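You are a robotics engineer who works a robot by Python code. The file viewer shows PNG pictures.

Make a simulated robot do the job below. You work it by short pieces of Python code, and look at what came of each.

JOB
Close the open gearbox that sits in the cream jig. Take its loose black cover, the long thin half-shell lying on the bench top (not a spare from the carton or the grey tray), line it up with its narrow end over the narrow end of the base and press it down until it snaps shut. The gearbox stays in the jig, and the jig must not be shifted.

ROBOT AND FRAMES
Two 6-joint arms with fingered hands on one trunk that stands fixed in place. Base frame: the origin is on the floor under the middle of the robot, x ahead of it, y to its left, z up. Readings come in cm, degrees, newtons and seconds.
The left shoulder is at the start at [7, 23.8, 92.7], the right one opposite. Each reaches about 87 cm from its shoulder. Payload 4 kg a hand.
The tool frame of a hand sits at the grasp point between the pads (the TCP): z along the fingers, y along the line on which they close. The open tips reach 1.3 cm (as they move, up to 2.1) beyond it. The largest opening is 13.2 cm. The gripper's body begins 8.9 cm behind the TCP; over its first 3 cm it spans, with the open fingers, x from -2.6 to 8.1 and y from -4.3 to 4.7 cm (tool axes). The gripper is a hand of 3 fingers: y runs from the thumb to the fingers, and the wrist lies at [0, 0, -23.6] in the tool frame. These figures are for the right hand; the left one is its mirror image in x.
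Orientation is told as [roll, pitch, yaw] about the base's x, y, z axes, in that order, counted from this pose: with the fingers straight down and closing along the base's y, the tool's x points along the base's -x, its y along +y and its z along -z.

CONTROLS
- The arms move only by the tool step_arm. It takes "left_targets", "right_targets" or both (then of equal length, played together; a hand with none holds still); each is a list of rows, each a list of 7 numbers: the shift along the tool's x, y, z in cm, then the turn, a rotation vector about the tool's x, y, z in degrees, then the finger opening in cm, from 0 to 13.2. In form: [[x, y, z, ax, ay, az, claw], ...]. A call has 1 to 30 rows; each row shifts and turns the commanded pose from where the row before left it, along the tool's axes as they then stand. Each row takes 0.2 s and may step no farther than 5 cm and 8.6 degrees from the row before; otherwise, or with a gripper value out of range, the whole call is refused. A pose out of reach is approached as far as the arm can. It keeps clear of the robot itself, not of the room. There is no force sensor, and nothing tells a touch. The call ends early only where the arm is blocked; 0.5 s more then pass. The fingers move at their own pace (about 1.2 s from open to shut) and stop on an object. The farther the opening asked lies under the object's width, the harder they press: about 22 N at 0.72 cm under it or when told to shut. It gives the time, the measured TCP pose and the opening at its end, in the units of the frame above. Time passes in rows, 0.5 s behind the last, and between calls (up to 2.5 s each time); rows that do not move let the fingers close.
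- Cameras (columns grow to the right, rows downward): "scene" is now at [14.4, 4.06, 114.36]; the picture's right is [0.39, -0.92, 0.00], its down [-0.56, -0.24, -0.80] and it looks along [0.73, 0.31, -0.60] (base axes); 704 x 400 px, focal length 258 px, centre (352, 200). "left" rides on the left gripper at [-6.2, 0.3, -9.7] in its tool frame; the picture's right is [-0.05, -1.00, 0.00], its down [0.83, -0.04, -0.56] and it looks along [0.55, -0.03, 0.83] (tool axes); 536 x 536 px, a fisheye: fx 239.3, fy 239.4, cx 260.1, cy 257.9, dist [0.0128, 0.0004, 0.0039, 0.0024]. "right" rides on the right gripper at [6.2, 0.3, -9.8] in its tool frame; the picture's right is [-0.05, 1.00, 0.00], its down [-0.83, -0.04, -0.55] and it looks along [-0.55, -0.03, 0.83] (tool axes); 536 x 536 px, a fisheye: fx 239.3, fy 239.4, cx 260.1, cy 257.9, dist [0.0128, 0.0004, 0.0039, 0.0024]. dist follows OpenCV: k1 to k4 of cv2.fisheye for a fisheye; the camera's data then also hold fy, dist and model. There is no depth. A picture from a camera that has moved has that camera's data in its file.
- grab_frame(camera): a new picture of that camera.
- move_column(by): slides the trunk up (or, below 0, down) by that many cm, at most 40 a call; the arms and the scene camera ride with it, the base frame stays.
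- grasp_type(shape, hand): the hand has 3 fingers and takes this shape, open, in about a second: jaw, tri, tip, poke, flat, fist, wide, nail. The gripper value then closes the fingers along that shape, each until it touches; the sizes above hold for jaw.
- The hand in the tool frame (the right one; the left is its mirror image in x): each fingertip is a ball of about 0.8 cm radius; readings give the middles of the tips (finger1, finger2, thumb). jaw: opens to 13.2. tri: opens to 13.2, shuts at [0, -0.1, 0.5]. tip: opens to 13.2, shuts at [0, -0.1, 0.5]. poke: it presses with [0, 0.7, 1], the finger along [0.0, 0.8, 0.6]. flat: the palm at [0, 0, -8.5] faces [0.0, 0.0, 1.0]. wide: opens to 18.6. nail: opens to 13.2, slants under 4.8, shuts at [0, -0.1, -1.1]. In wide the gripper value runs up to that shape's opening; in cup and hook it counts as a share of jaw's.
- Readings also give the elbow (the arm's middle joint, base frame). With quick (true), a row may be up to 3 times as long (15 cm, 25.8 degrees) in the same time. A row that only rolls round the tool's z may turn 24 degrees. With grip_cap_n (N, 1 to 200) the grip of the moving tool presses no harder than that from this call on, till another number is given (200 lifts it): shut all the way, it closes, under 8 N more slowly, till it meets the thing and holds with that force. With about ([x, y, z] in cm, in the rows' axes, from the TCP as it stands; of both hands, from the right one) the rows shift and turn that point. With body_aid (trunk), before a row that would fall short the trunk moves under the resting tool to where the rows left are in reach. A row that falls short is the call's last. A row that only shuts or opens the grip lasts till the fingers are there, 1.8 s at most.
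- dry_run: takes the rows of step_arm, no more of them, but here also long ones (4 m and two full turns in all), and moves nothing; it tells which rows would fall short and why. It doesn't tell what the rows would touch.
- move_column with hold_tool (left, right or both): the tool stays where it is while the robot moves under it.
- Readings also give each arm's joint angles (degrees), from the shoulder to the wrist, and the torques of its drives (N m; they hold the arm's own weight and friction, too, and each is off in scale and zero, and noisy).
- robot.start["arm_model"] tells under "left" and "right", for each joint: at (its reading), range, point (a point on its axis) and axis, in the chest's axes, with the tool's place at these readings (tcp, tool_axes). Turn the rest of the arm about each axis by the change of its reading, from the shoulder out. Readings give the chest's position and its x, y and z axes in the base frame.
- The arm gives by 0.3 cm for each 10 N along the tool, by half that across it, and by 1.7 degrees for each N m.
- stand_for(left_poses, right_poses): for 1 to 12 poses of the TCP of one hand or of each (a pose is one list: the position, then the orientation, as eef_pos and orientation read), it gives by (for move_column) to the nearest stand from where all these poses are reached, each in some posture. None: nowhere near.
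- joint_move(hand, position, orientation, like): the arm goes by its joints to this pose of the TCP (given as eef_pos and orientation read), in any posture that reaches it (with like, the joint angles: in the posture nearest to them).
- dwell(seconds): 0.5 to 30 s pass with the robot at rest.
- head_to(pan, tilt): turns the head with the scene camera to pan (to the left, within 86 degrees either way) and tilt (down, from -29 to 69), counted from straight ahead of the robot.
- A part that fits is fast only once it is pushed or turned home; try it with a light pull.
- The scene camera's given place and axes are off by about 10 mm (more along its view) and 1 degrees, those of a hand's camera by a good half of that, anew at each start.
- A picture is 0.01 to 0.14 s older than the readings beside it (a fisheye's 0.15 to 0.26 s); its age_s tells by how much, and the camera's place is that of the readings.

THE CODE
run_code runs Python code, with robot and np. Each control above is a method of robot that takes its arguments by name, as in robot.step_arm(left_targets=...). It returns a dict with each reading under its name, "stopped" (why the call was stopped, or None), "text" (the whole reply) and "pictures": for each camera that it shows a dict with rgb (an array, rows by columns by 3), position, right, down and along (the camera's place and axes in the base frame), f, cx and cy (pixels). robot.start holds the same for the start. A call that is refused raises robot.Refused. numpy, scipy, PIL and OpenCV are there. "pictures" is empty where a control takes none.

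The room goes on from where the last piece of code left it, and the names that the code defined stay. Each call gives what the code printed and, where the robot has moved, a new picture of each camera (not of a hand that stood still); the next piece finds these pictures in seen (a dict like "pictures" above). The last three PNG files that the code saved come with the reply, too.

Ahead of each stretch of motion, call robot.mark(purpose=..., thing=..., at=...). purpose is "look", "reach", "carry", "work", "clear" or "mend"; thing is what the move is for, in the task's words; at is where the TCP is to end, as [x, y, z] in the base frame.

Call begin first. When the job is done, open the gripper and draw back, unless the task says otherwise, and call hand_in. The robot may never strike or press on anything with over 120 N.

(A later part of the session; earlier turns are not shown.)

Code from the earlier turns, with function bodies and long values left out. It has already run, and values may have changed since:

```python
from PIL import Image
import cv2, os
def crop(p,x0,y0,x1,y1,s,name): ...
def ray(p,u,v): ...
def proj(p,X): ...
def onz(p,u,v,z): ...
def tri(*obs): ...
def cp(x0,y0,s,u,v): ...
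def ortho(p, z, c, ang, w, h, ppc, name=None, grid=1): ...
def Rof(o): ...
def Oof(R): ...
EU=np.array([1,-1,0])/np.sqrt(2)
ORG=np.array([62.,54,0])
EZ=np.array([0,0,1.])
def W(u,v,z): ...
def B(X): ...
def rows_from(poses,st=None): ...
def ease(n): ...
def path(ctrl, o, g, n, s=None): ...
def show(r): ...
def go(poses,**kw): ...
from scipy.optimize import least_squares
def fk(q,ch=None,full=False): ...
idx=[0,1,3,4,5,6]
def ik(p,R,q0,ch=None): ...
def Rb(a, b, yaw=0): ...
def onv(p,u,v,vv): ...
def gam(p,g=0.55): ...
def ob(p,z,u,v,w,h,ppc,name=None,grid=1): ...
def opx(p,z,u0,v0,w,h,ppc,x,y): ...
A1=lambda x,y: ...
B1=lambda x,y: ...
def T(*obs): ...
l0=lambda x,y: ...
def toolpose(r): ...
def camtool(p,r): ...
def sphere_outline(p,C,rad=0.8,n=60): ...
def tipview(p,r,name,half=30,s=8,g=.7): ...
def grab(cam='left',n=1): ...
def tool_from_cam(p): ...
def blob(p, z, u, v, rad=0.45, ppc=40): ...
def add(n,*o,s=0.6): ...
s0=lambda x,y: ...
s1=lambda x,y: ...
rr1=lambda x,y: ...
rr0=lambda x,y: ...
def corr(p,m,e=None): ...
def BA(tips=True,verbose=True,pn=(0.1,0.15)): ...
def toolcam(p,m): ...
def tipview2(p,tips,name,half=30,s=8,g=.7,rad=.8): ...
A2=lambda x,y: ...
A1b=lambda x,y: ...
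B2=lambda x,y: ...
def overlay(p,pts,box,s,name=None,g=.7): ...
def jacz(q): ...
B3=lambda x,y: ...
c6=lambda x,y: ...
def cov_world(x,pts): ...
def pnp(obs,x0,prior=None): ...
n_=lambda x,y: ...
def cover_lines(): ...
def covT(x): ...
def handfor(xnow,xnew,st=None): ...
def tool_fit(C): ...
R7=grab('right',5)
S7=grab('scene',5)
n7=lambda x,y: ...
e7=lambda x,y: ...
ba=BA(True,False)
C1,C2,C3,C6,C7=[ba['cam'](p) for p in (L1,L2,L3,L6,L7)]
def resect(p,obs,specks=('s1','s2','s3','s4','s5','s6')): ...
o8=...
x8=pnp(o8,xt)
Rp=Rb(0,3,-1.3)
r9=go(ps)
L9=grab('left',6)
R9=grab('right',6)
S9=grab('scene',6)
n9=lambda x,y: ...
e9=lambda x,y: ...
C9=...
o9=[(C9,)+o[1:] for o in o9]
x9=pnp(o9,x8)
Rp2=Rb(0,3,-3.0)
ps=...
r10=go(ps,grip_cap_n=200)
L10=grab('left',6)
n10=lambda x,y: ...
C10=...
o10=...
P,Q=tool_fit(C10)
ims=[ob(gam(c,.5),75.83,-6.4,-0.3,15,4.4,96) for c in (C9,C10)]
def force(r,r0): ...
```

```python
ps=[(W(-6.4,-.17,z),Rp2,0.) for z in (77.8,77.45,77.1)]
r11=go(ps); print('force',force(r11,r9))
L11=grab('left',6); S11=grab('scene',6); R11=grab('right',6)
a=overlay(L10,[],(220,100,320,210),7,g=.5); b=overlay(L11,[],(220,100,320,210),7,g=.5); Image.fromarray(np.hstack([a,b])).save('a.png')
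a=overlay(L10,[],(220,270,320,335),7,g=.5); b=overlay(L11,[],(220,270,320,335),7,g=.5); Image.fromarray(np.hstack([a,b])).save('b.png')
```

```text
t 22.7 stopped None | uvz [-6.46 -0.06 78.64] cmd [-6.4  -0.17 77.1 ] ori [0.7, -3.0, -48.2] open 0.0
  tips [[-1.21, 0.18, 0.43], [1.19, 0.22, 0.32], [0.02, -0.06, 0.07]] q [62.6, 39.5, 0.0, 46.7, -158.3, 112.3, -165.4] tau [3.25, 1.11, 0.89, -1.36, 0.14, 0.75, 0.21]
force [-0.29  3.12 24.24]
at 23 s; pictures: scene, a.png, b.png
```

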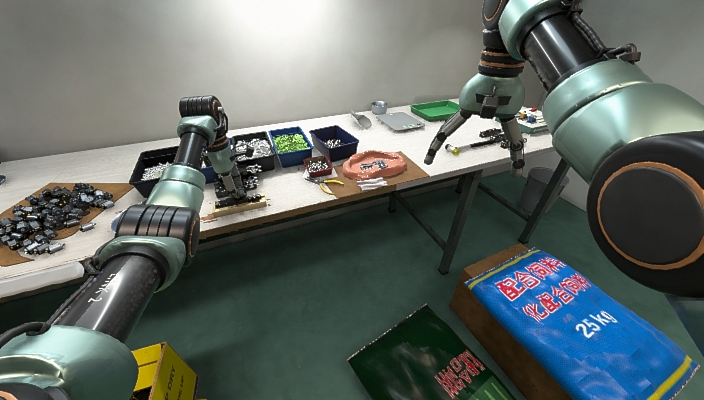

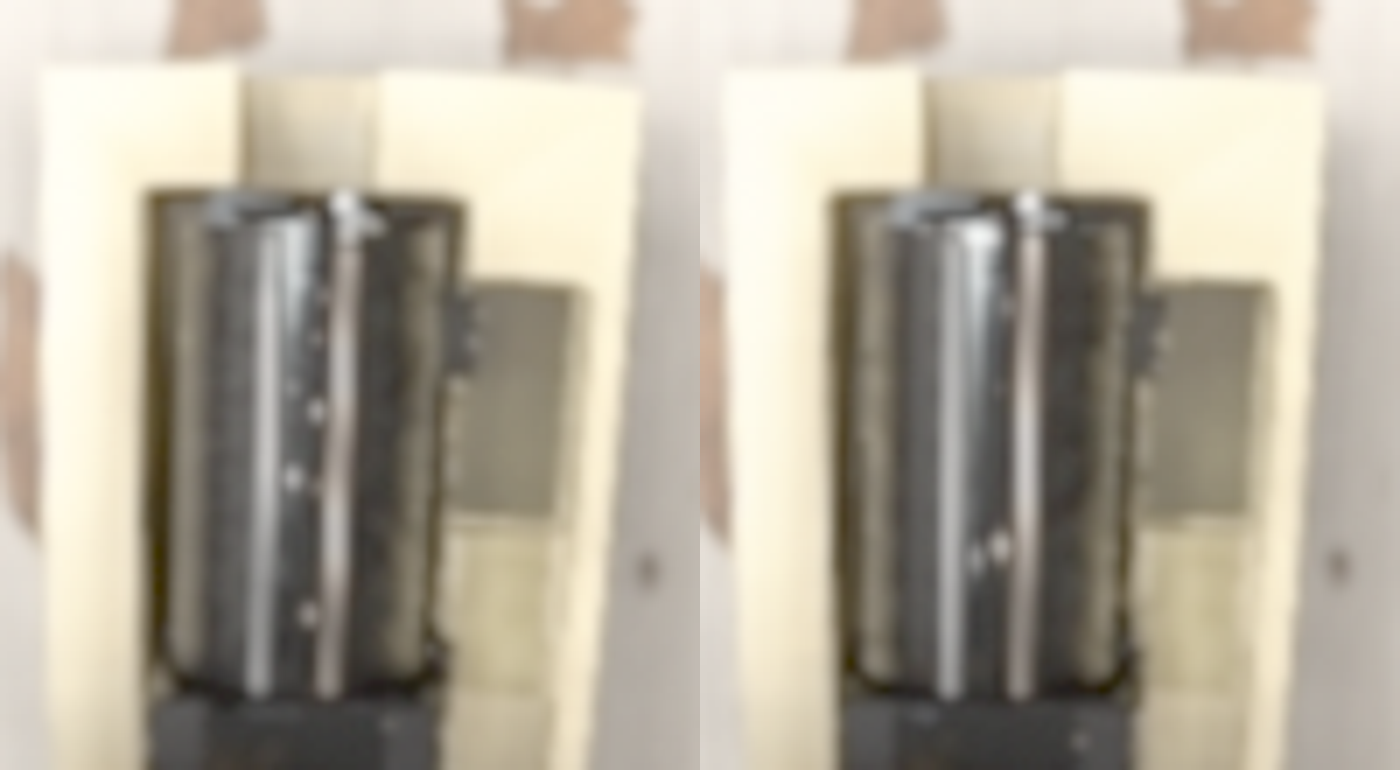

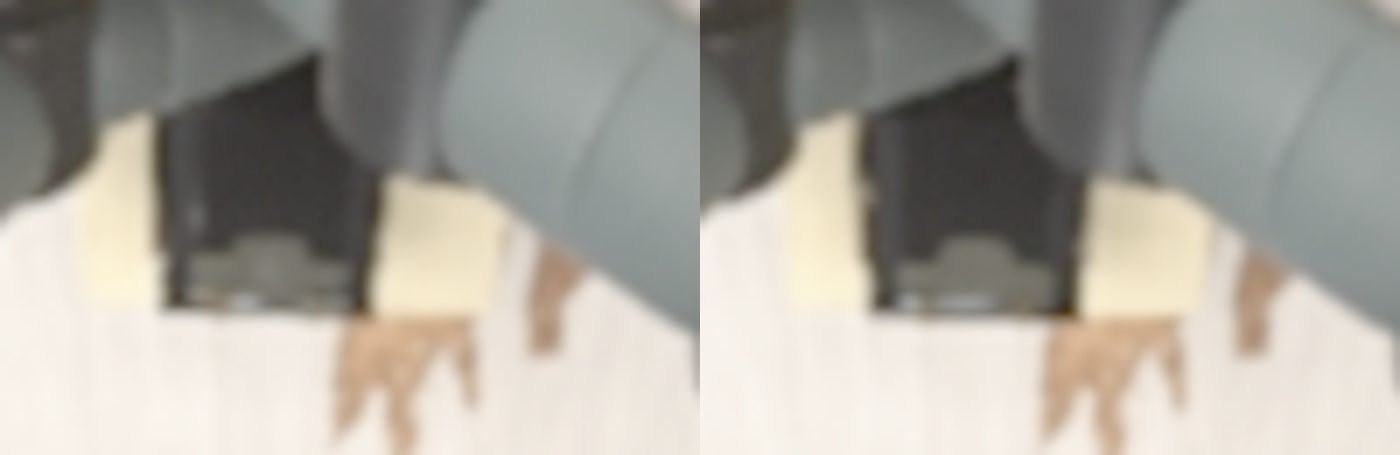

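```python
Rq=Rb(0,3,-1.0); pg=W(-6.85,-.13,77.5)
robot.mark(purpose='mend',thing='loose black cover',at=[float(v) for v in pg])
ps=[(W(-6.4,-.15,78.0),Rp2,0.),(W(-6.42,-.12,78.9),Rp2,0.),(W(-6.55,-.13,79.3),Rb(0,3,-2.3),1.5),(W(-6.7,-.13,79.3),Rb(0,3,-1.5),3.0),(W(-6.85,-.13,79.2),Rq,3.6),(W(-6.85,-.13,78.9),Rq,3.6),(W(-6.85,-.13,78.2),Rq,3.6),(pg,Rq,3.6)]
r12=go(ps,grip_cap_n=6); print('force',force(r12,r9))
```

```text
t 24.8 stopped None | uvz [-6.94 -0.06 77.44] cmd [-6.85 -0.13 77.5 ] ori [0.1, -2.9, -46.1] open 3.63
  tips [[-1.18, 2.57, 0.58], [1.26, 2.54, 0.48], [-0.03, -2.74, 0.47]] q [60.7, 40.1, 0.0, 47.9, -156.8, 112.3, -163.0] tau [16.3, 5.79, 0.91, 5.42, -0.04, -0.13, 0.09]
force [ 0.15 -0.23 -0.1 ]
at 25 s; pictures: scene, left
```

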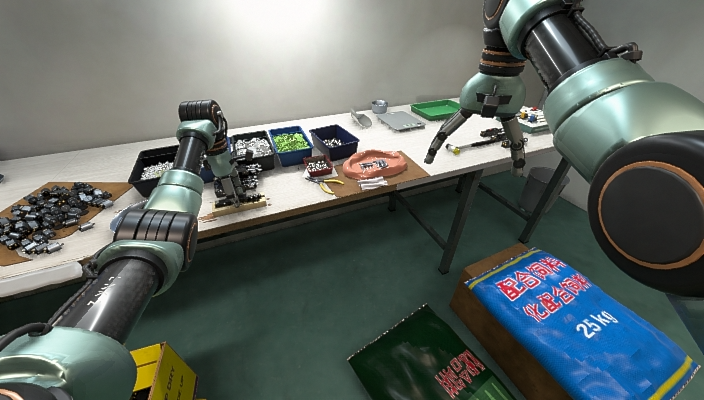

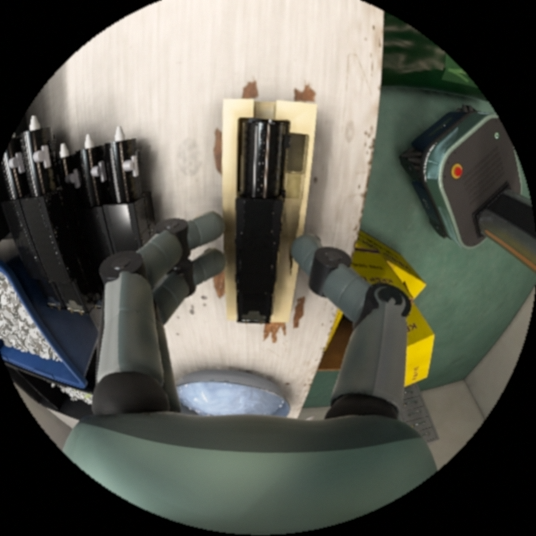

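```python
L12=grab('left',8)
r13=go([(pg,Rq,0.),(pg,Rq,0.)],grip_cap_n=6)
L13=grab('left',6)
r14=go([(pg+EZ*.2,Rq,0.),(pg+EZ*.4,Rq,0.)]); print('force',force(r14,r12))
L14=grab('left',8); S14=grab('scene',6); R14=grab('right',6)
ims=[overlay(p,[],(218,92,322,212),5,g=.5) for p in (L12,L13,L14)]; Image.fromarray(np.hstack(ims)).save('a.png')
ims=[overlay(p,[],(218,205,322,335),5,g=.5) for p in (L12,L13,L14)]; Image.fromarray(np.hstack(ims)).save('b.png')
a=overlay(S14,[],(200,175,280,225),14); b=overlay(R14,[],(506,160,536,210),14)
Image.fromarray(np.hstack([a,b])).save('c.png')
```

```text
t 26.1 stopped None | uvz [-6.75 -0.04 77.46] cmd [-6.85 -0.13 77.5 ] ori [0.2, -2.9, -46.1] open 2.14
  tips [[-1.24, 1.82, 0.44], [1.15, 1.89, 0.45], [-0.04, -1.71, 0.43]] q [61.0, 40.0, 0.0, 47.6, -157.1, 112.2, -163.1] tau [14.93, 5.83, 0.91, 5.67, 0.14, 0.12, 0.15]
t 27.0 stopped None | uvz [-6.84 -0.08 77.77] cmd [-6.85 -0.13 77.9 ] ori [0.1, -2.9, -46.1] open 2.06
  tips [[-1.24, 1.82, 0.44], [1.15, 1.89, 0.45], [-0.04, -1.71, 0.43]] q [61.3, 40.1, 0.0, 47.8, -157.2, 112.7, -163.1] tau [15.69, 6.77, 0.9, 5.73, 0.12, 0.05, 0.18]
force [ 1.49  0.51 -0.11]
at 27 s; pictures: scene, left, a.png, b.png, c.png
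```

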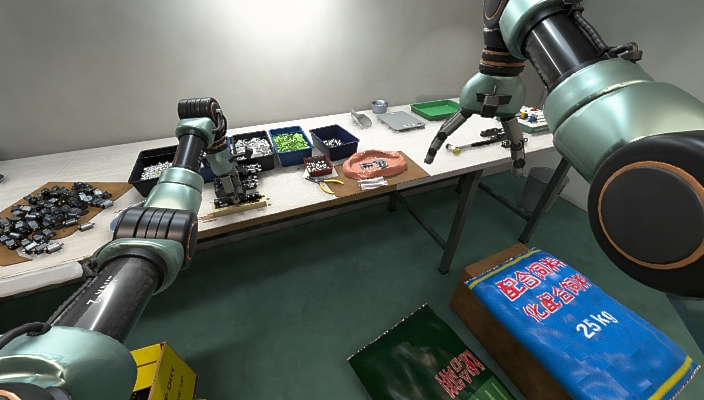

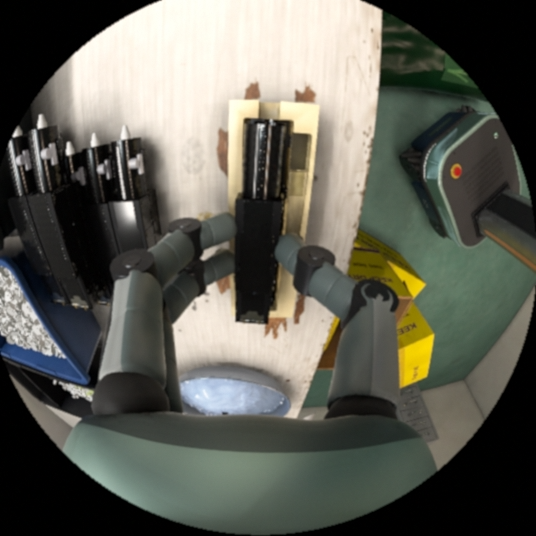

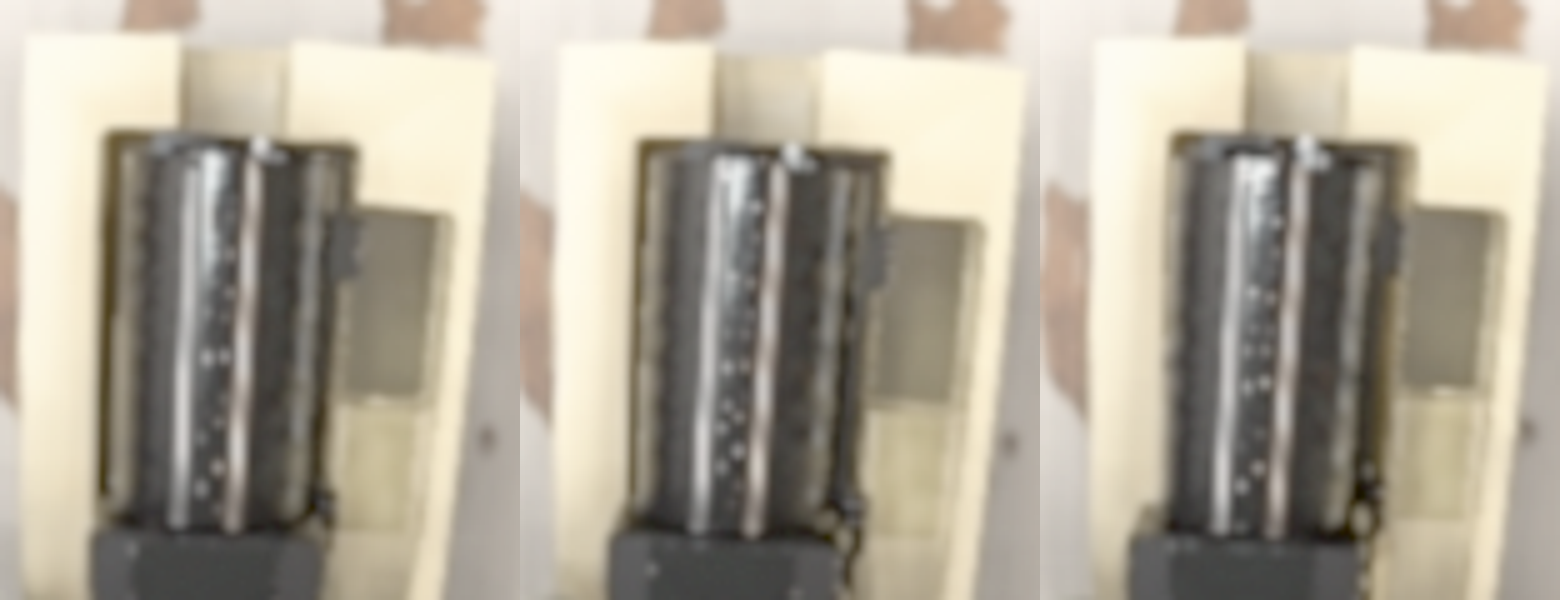

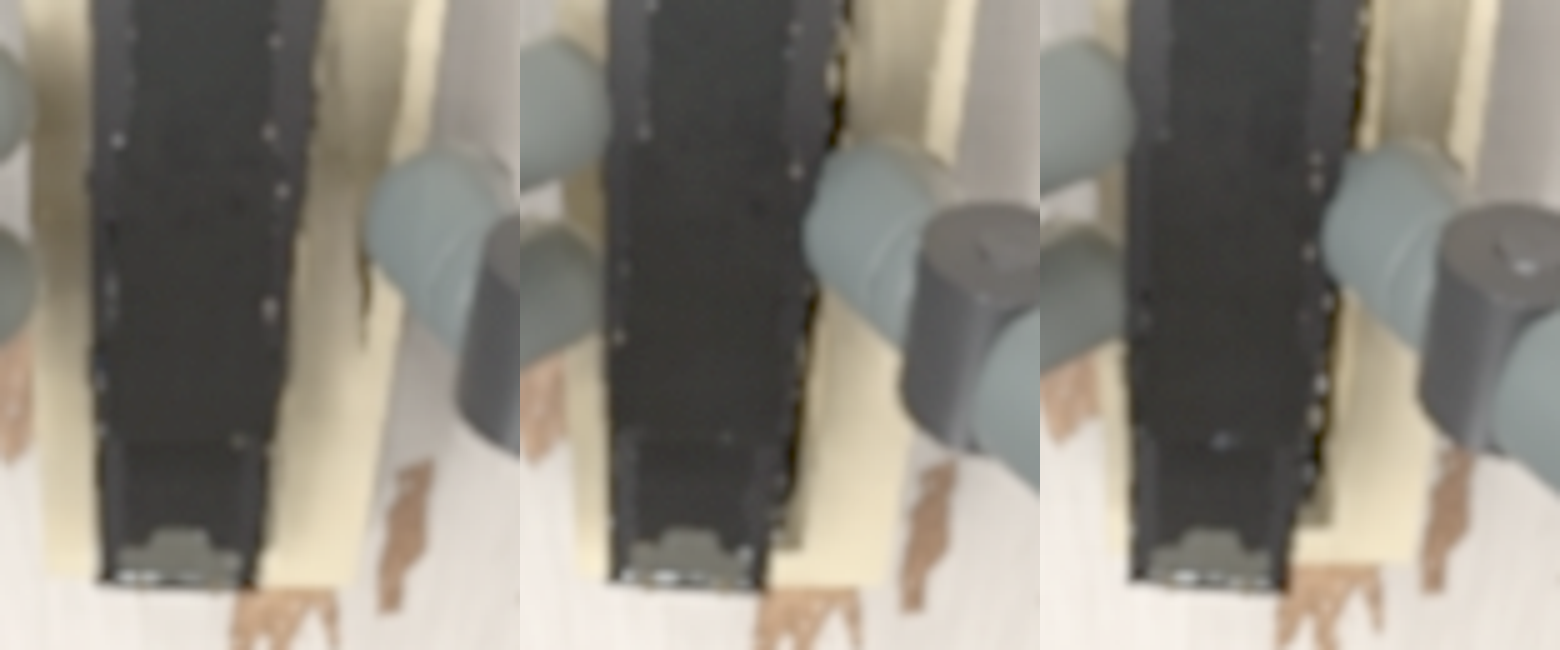

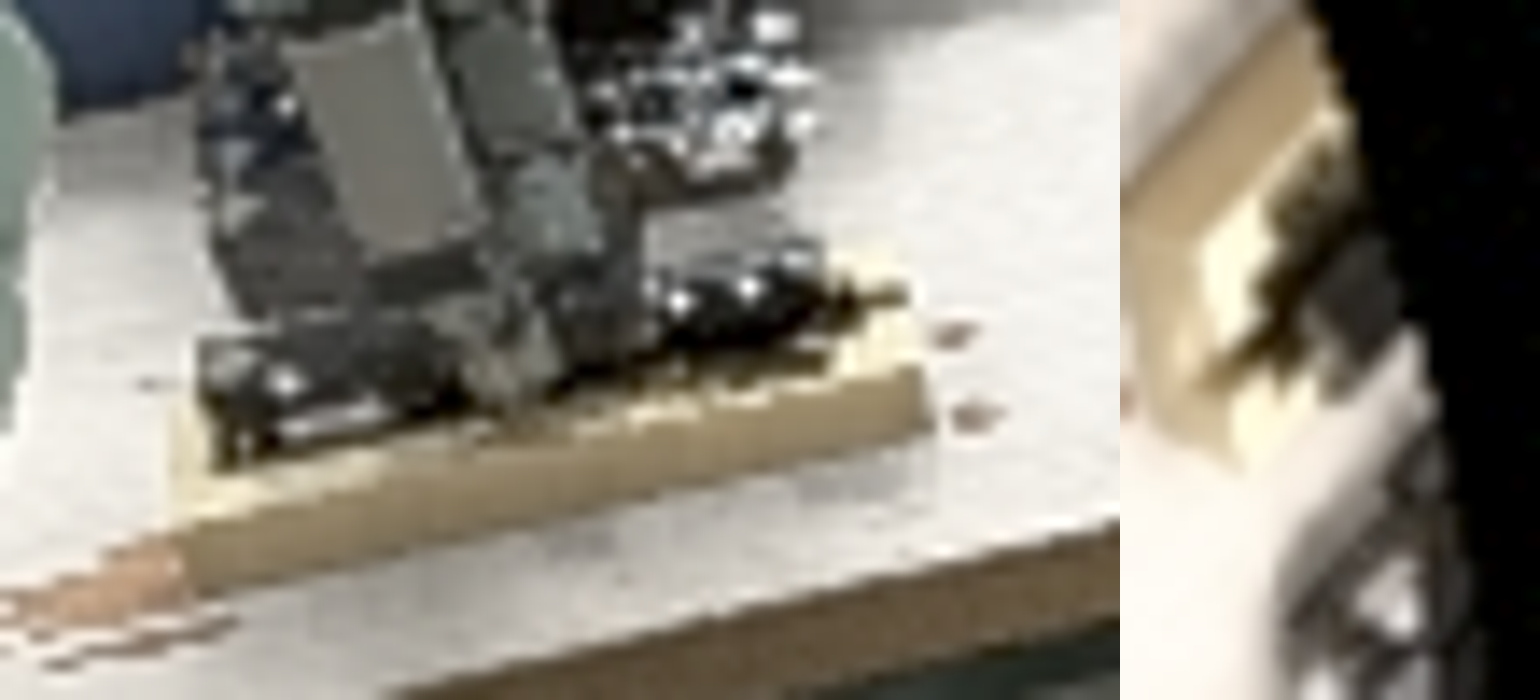

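```python
ims=[overlay(p,[],(228,108,308,208),9,g=.42) for p in (L12,L14)]; Image.fromarray(np.hstack(ims)).save('a.png')
ims=[overlay(p,[],(228,255,308,335),9,g=.42) for p in (L12,L14)]; Image.fromarray(np.hstack(ims)).save('b.png')
ims=[np.vstack([overlay(p,[],(205,186,272,214),11,g=.5) for p in (S9,S7,S14)]), np.vstack([overlay(p,[],(508,174,532,196),14,g=.5) for p in (R9,R7,R14)])]
Image.fromarray(np.hstack(ims)).save('c.png')
```

```text
at 27 s; pictures: a.png, b.png, c.png
```

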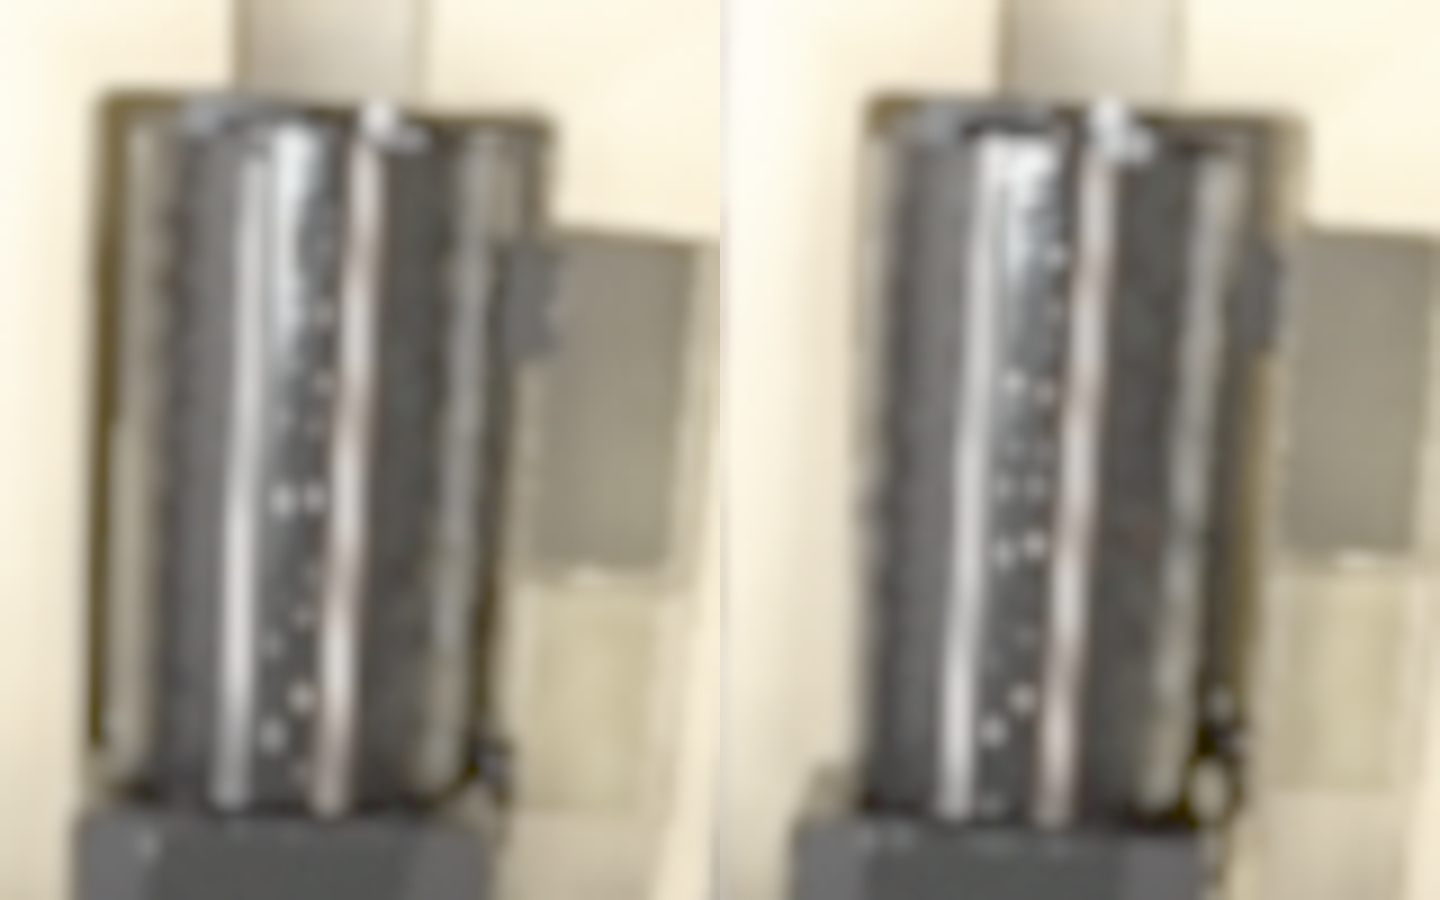

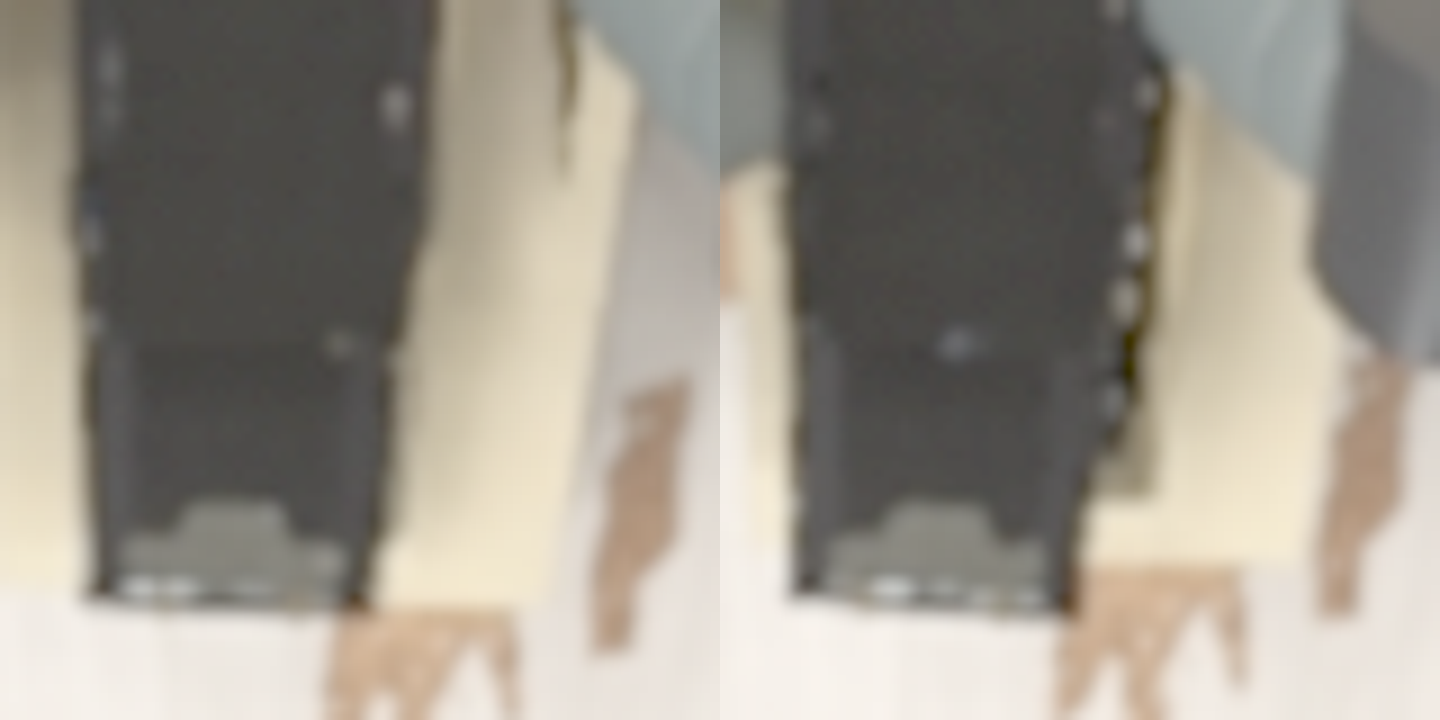

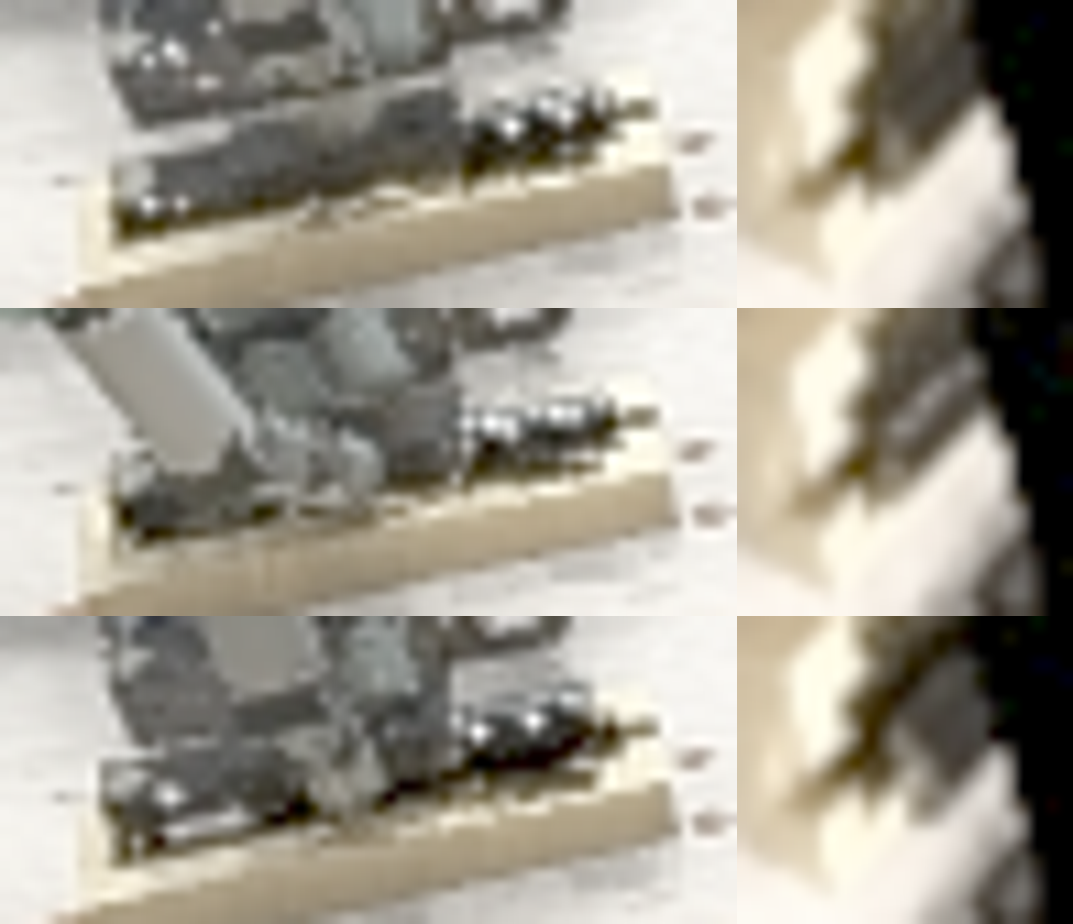

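```python
robot.mark(purpose='work',thing='black cover',at=[float(v) for v in pg+EZ*.72-EU*.1])
r15=go([(pg+EZ*.72-EU*.1,Rq,0.)]); print('force',force(r15,r12))
L15=grab('left',8); S15=grab('scene',8); R15=grab('right',8)
ims=[overlay(p,[],(228,108,308,208),9,g=.42) for p in (L14,L15)]; Image.fromarray(np.hstack(ims)).save('a.png')
ims=[overlay(p,[],(228,255,308,335),9,g=.42) for p in (L14,L15)]; Image.fromarray(np.hstack(ims)).save('b.png')
ims=[np.vstack([overlay(p,[],(205,186,272,214),11,g=.5) for p in (S9,S14,S15)]), np.vstack([overlay(p,[],(508,174,532,196),14,g=.5) for p in (R9,R14,R15)])]
Image.fromarray(np.hstack(ims)).save('c.png')
```

```text
t 27.6 stopped None | uvz [-7.   -0.11 78.16] cmd [-6.95 -0.13 78.22] ori [0.1, -2.9, -46.1] open 2.06
  tips [[-1.24, 1.82, 0.44], [1.15, 1.89, 0.45], [-0.04, -1.71, 0.43]] q [61.7, 40.2, 0.0, 47.8, -157.2, 113.0, -163.2] tau [15.97, 6.26, 0.94, 5.78, -0.01, 0.06, 0.18]
force [ 0.77  0.61 -0.3 ]
at 28 s; pictures: scene, left, a.png, b.png, c.png
```

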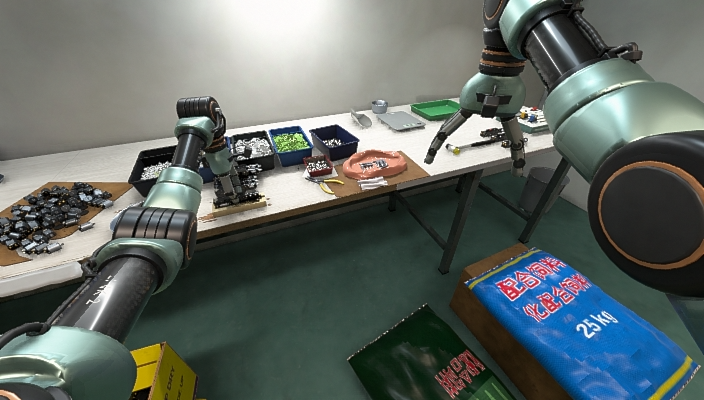

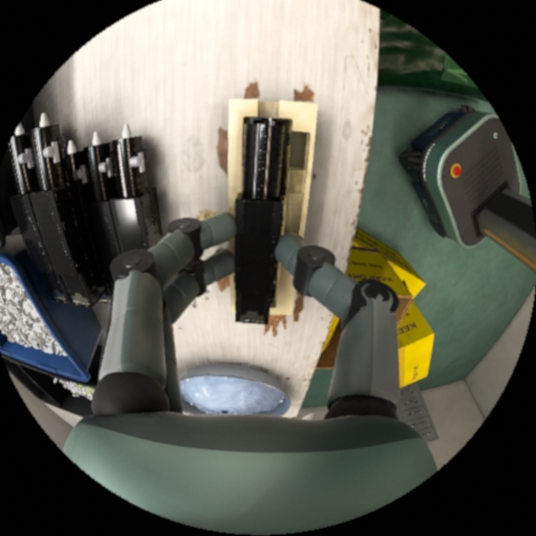

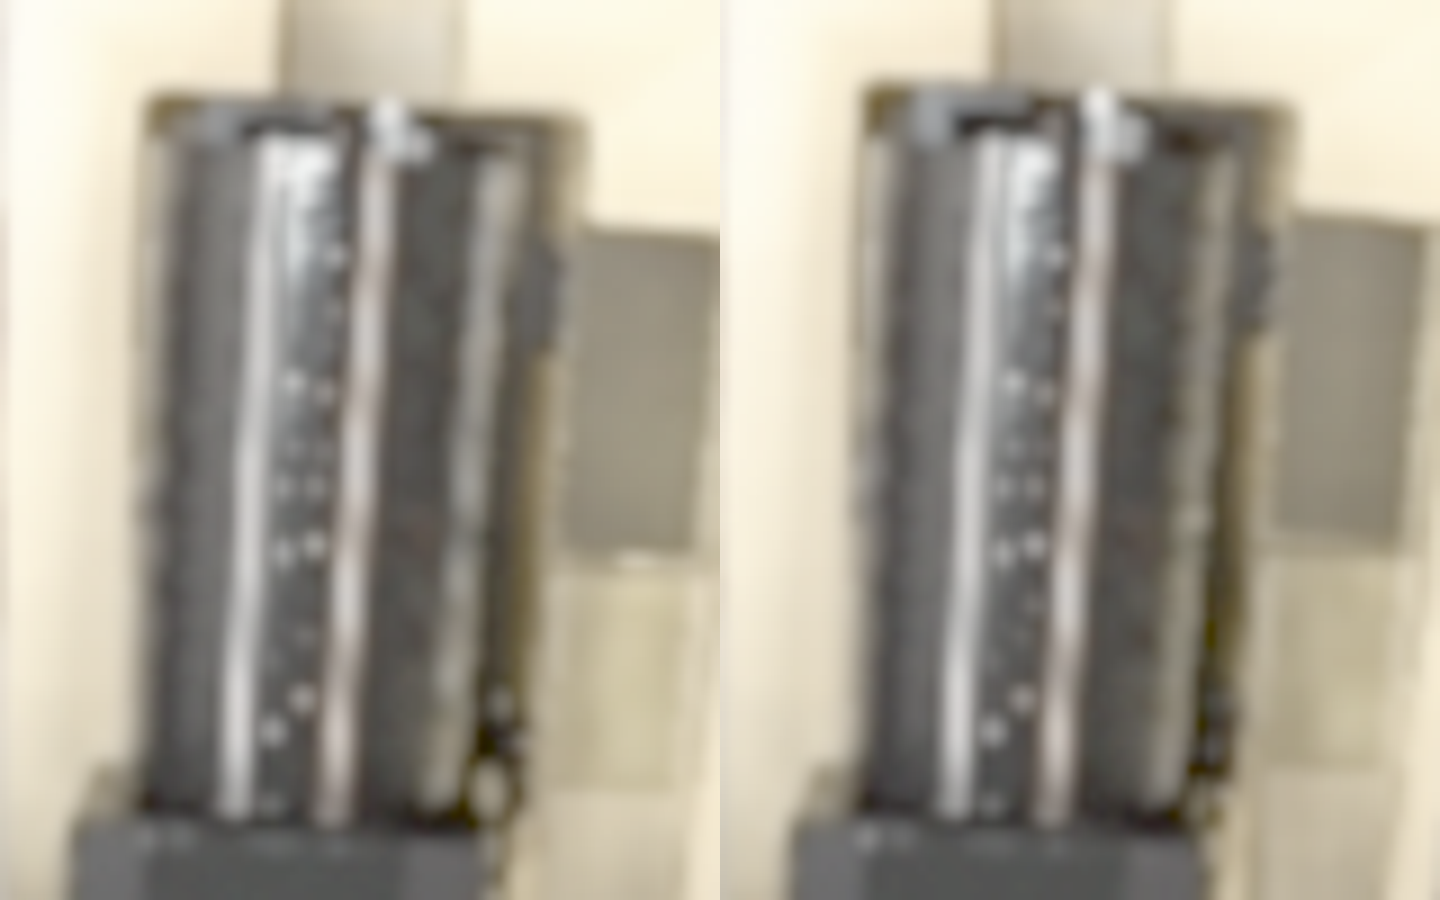

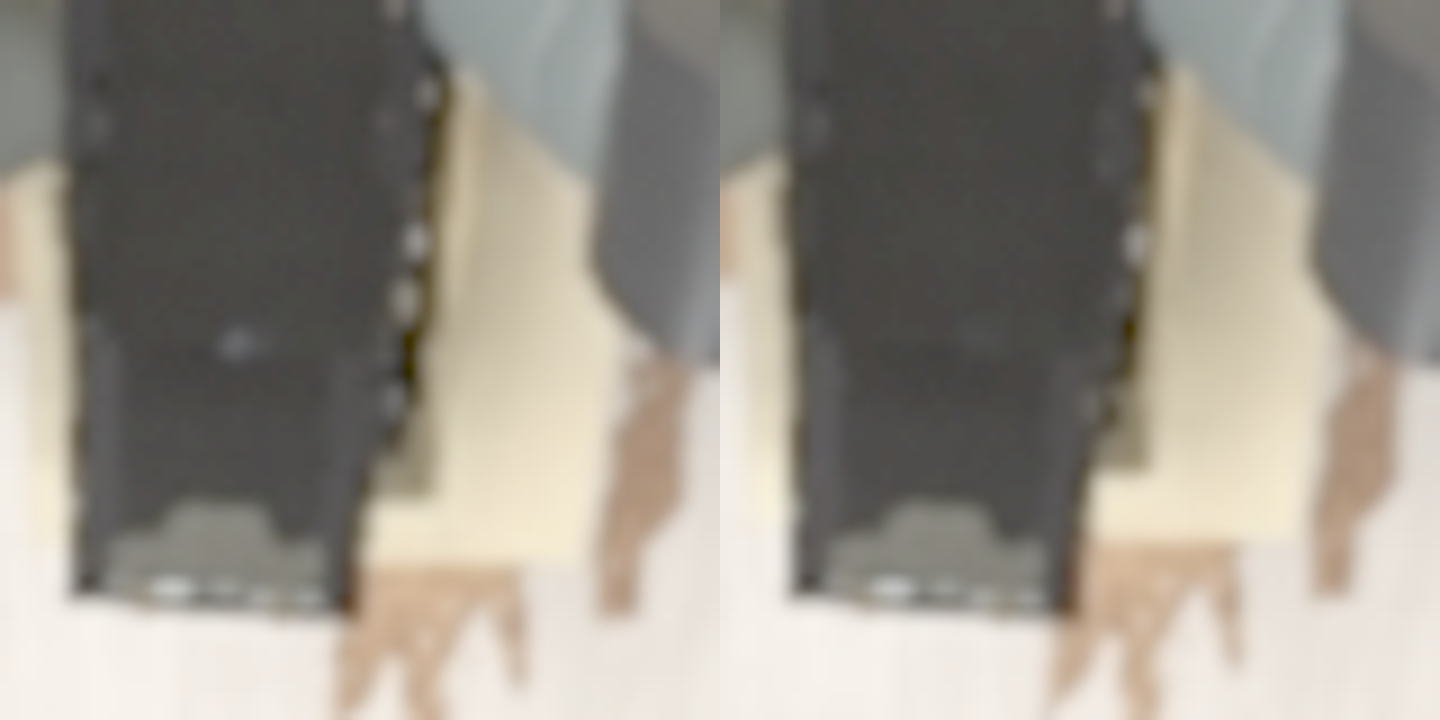

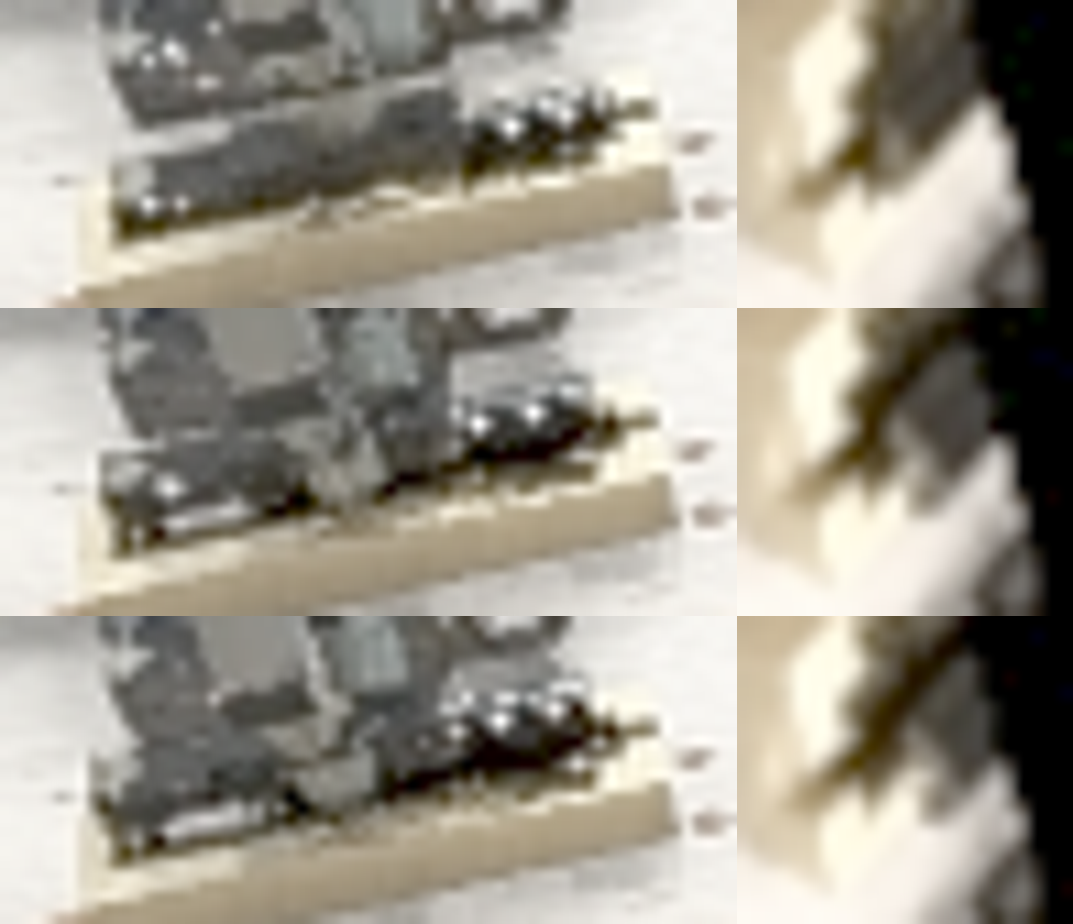

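```python
def reg(p,ref,m=None):
    # register a hand picture on the jig top and the bench by matching a reference view
    C=corr(p,ba['m']['left']); zt,zj=ba['zt'],ba['zj']
    def grid(u0,u1,v0,v1,z,d=.07): return np.array([W(u,v,z) for u in np.arange(u0,u1,d) for v in np.arange(v0,v1,d)])
    patches=[grid(.3,1.3,-3.1,-2.2,zj),grid(.3,1.3,1.4,2.3,zj),grid(.35,.85,-1,.7,zj),grid(-1.2,-.3,-2.65,-1.9,zj),grid(-13.9,-13,-2.9,-2,zj),grid(-4,-3,-4,-3.2,zt),grid(-16.6,-15.3,-4.3,-3.3,zt),grid(1.5,2.6,-3.1,-1.7,zt),grid(1.5,2.4,-.2,1.1,zt)]
    def samp(c,X,img): 
        m=proj(c,X).astype(np.float32); from scipy.ndimage import map_coordinates; return map_coordinates(img,[m[:,1],m[:,0]],order=1)
    g=lambda c: cv2.GaussianBlur(c['rgb'].astype(np.float32),(0,0),.8)
    out=None
    gi=g(p); gr=g(ref)
    def feats(c,im): 
        F=[]
        for X in patches:
            a=np.concatenate([samp(c,X,im[...,0]),samp(c,X,im[...,2])]).reshape(2,-1); a=a-a.mean(1,keepdims=True); F.append(a.ravel()/np.linalg.norm(a))
        return F
    Fr=feats(ref,gr)
    f=lambda e: np.concatenate([(a-b)*8 for a,b in zip(feats(corr(p,ba['m']['left'],e),gi),Fr)]+[e/np.r_[.15,.15,.15,.3,.3,.3]*.3])
    s=least_squares(f,np.zeros(6),diff_step=None,x_scale=.1,jac='3-point'); C=corr(p,ba['m']['left'],s.x)
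    print('reg',s.x,[round(float(a@b),2) for a,b in zip(feats(C,gi),Fr)]); return C
q1=lambda x,y: cp(228,108,9,x,y); q2=lambda x,y: cp(228,255,9,x,y); q3=lambda x,y: cp(218,92,5,x,y); q4=lambda x,y: cp(218,205,5,x,y)
C12=resect(L12,[('JFR',q3(24,33),.5),('JNR',q3(497,59),.4),('JpFR',q1(97,90),.3),('JpNR',q1(555,114),.3),('Jnotch',q3(455,214),.4),('JNL',q2(543,603),.4),('JFL',q4(47,575),.8),('Ts6',q3(487,439),.3)],specks=('s1','s2','s3','s7'))
C13=resect(L13,[('JFR',q3(560-520,43),.5),('JNR',q3(1027-520,68),.4),('JpFR',q3(637-520,141),.4),('JpNR',q3(891-520,153),.4),('Jnotch',q3(986-520,221),.4),('JNL',q4(882-520,587),.4),('JpNL',q4(800-520,551),.5),('Ts6',q3(1011-520,443),.3)],specks=('s1','s2','s3','s7'))
C14=resect(L14,[('JFR',q3(1094-1040,39),.5),('JNR',q3(1549-1040,63),.4),('JpFR',q1(145,96),.3),('JpNR',q1(587,118),.3),('Jnotch',q3(1509-1040,211),.4),('JNL',q2(578,566),.4),('JpNL',q2(435,497),.4),('Ts6',q3(1529-1040,431),.3)],specks=('s1','s2','s3','s7'))
C15=resect(L15,[('JpFR',q1(142,83),.3),('JpNR',q1(577,103),.3),('JNL',q2(570,540),.4),('JpNL',q2(430,472),.4)],specks=('s1','s2','s3','s6','s7'))
ims=[ob(gam(c,.42),75.83,-6.4,-0.3,15,3.8,96) for c in (C2,C12,C13)]; Image.fromarray(np.vstack(ims)).save('a.png')
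ims=[ob(gam(c,.42),75.83,-6.4,-0.3,15,3.8,96) for c in (C1,C14,C15)]; Image.fromarray(np.vstack(ims)).save('b.png')
print([B(c['position']) for c in (C12,C13,C14,C15)])
```

```text
cam corr [-0.2  -0.05  0.02  0.08  0.34 -0.15] {'JFR': [0.2, -0.6], 'JNR': [-0.1, 0.2], 'JpFR': [-0.3, 0.0], 'JpNR': [0.1, -0.1], 'Jnotch': [-1.0, -0.1], 'JNL': [0.0, -0.1], 'JFL': [-0.5, -0.1], 'Ts6': [0.5, 0.3], 'Ts1': [0.1, 0.0], 'Ts2': [-0.0, -0.1], 'Ts3': [0.2, 0.0], 'Ts7': [0.0, -0.0]}
cam corr [-0.25 -0.16  0.02  0.09  0.47 -0.2 ] {'JFR': [-0.1, -1.3], 'JNR': [0.0, 0.4], 'JpFR': [-0.2, -0.8], 'JpNR': [-0.1, -0.4], 'Jnotch': [-1.2, 0.2], 'JNL': [-1.2, -0.4], 'JpNL': [-1.4, -0.4], 'Ts6': [1.1, 0.7], 'Ts1': [-0.0, -0.0], 'Ts2': [7.8, 3.8], 'Ts3': [0.2, -0.1], 'Ts7': [0.1, 0.0]}
cam corr [-0.29  0.   -0.1   0.01  0.7  -0.31] {'JFR': [0.2, -1.5], 'JNR': [-0.0, 0.6], 'JpFR': [-0.3, -0.9], 'JpNR': [0.0, -0.3], 'Jnotch': [-1.2, 0.5], 'JNL': [-2.4, -0.4], 'JpNL': [-2.8, -0.0], 'Ts6': [1.6, 0.5], 'Ts1': [0.0, -0.0], 'Ts2': [8.9, 2.7], 'Ts3': [0.4, -0.0], 'Ts7': [0.1, -0.0]}
cam corr [-0.29  0.03  0.09  0.05  0.52 -0.52] {'JpFR': [-0.2, -0.7], 'JpNR': [-0.1, 0.1], 'JNL': [-2.5, -0.5], 'JpNL': [-3.1, -0.4], 'Ts1': [-0.1, -0.6], 'Ts2': [9.9, 3.4], 'Ts3': [7.2, 4.7], 'Ts6': [2.0, 0.2], 'Ts7': [-0.0, 0.0]}
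[array([-0.52,  0.01, 88.23]), array([-0.47,  0.12, 88.31]), array([-0.54,  0.27, 88.68]), array([-0.66,  0.16, 88.98])]
at 28 s; pictures: a.png, b.png
```

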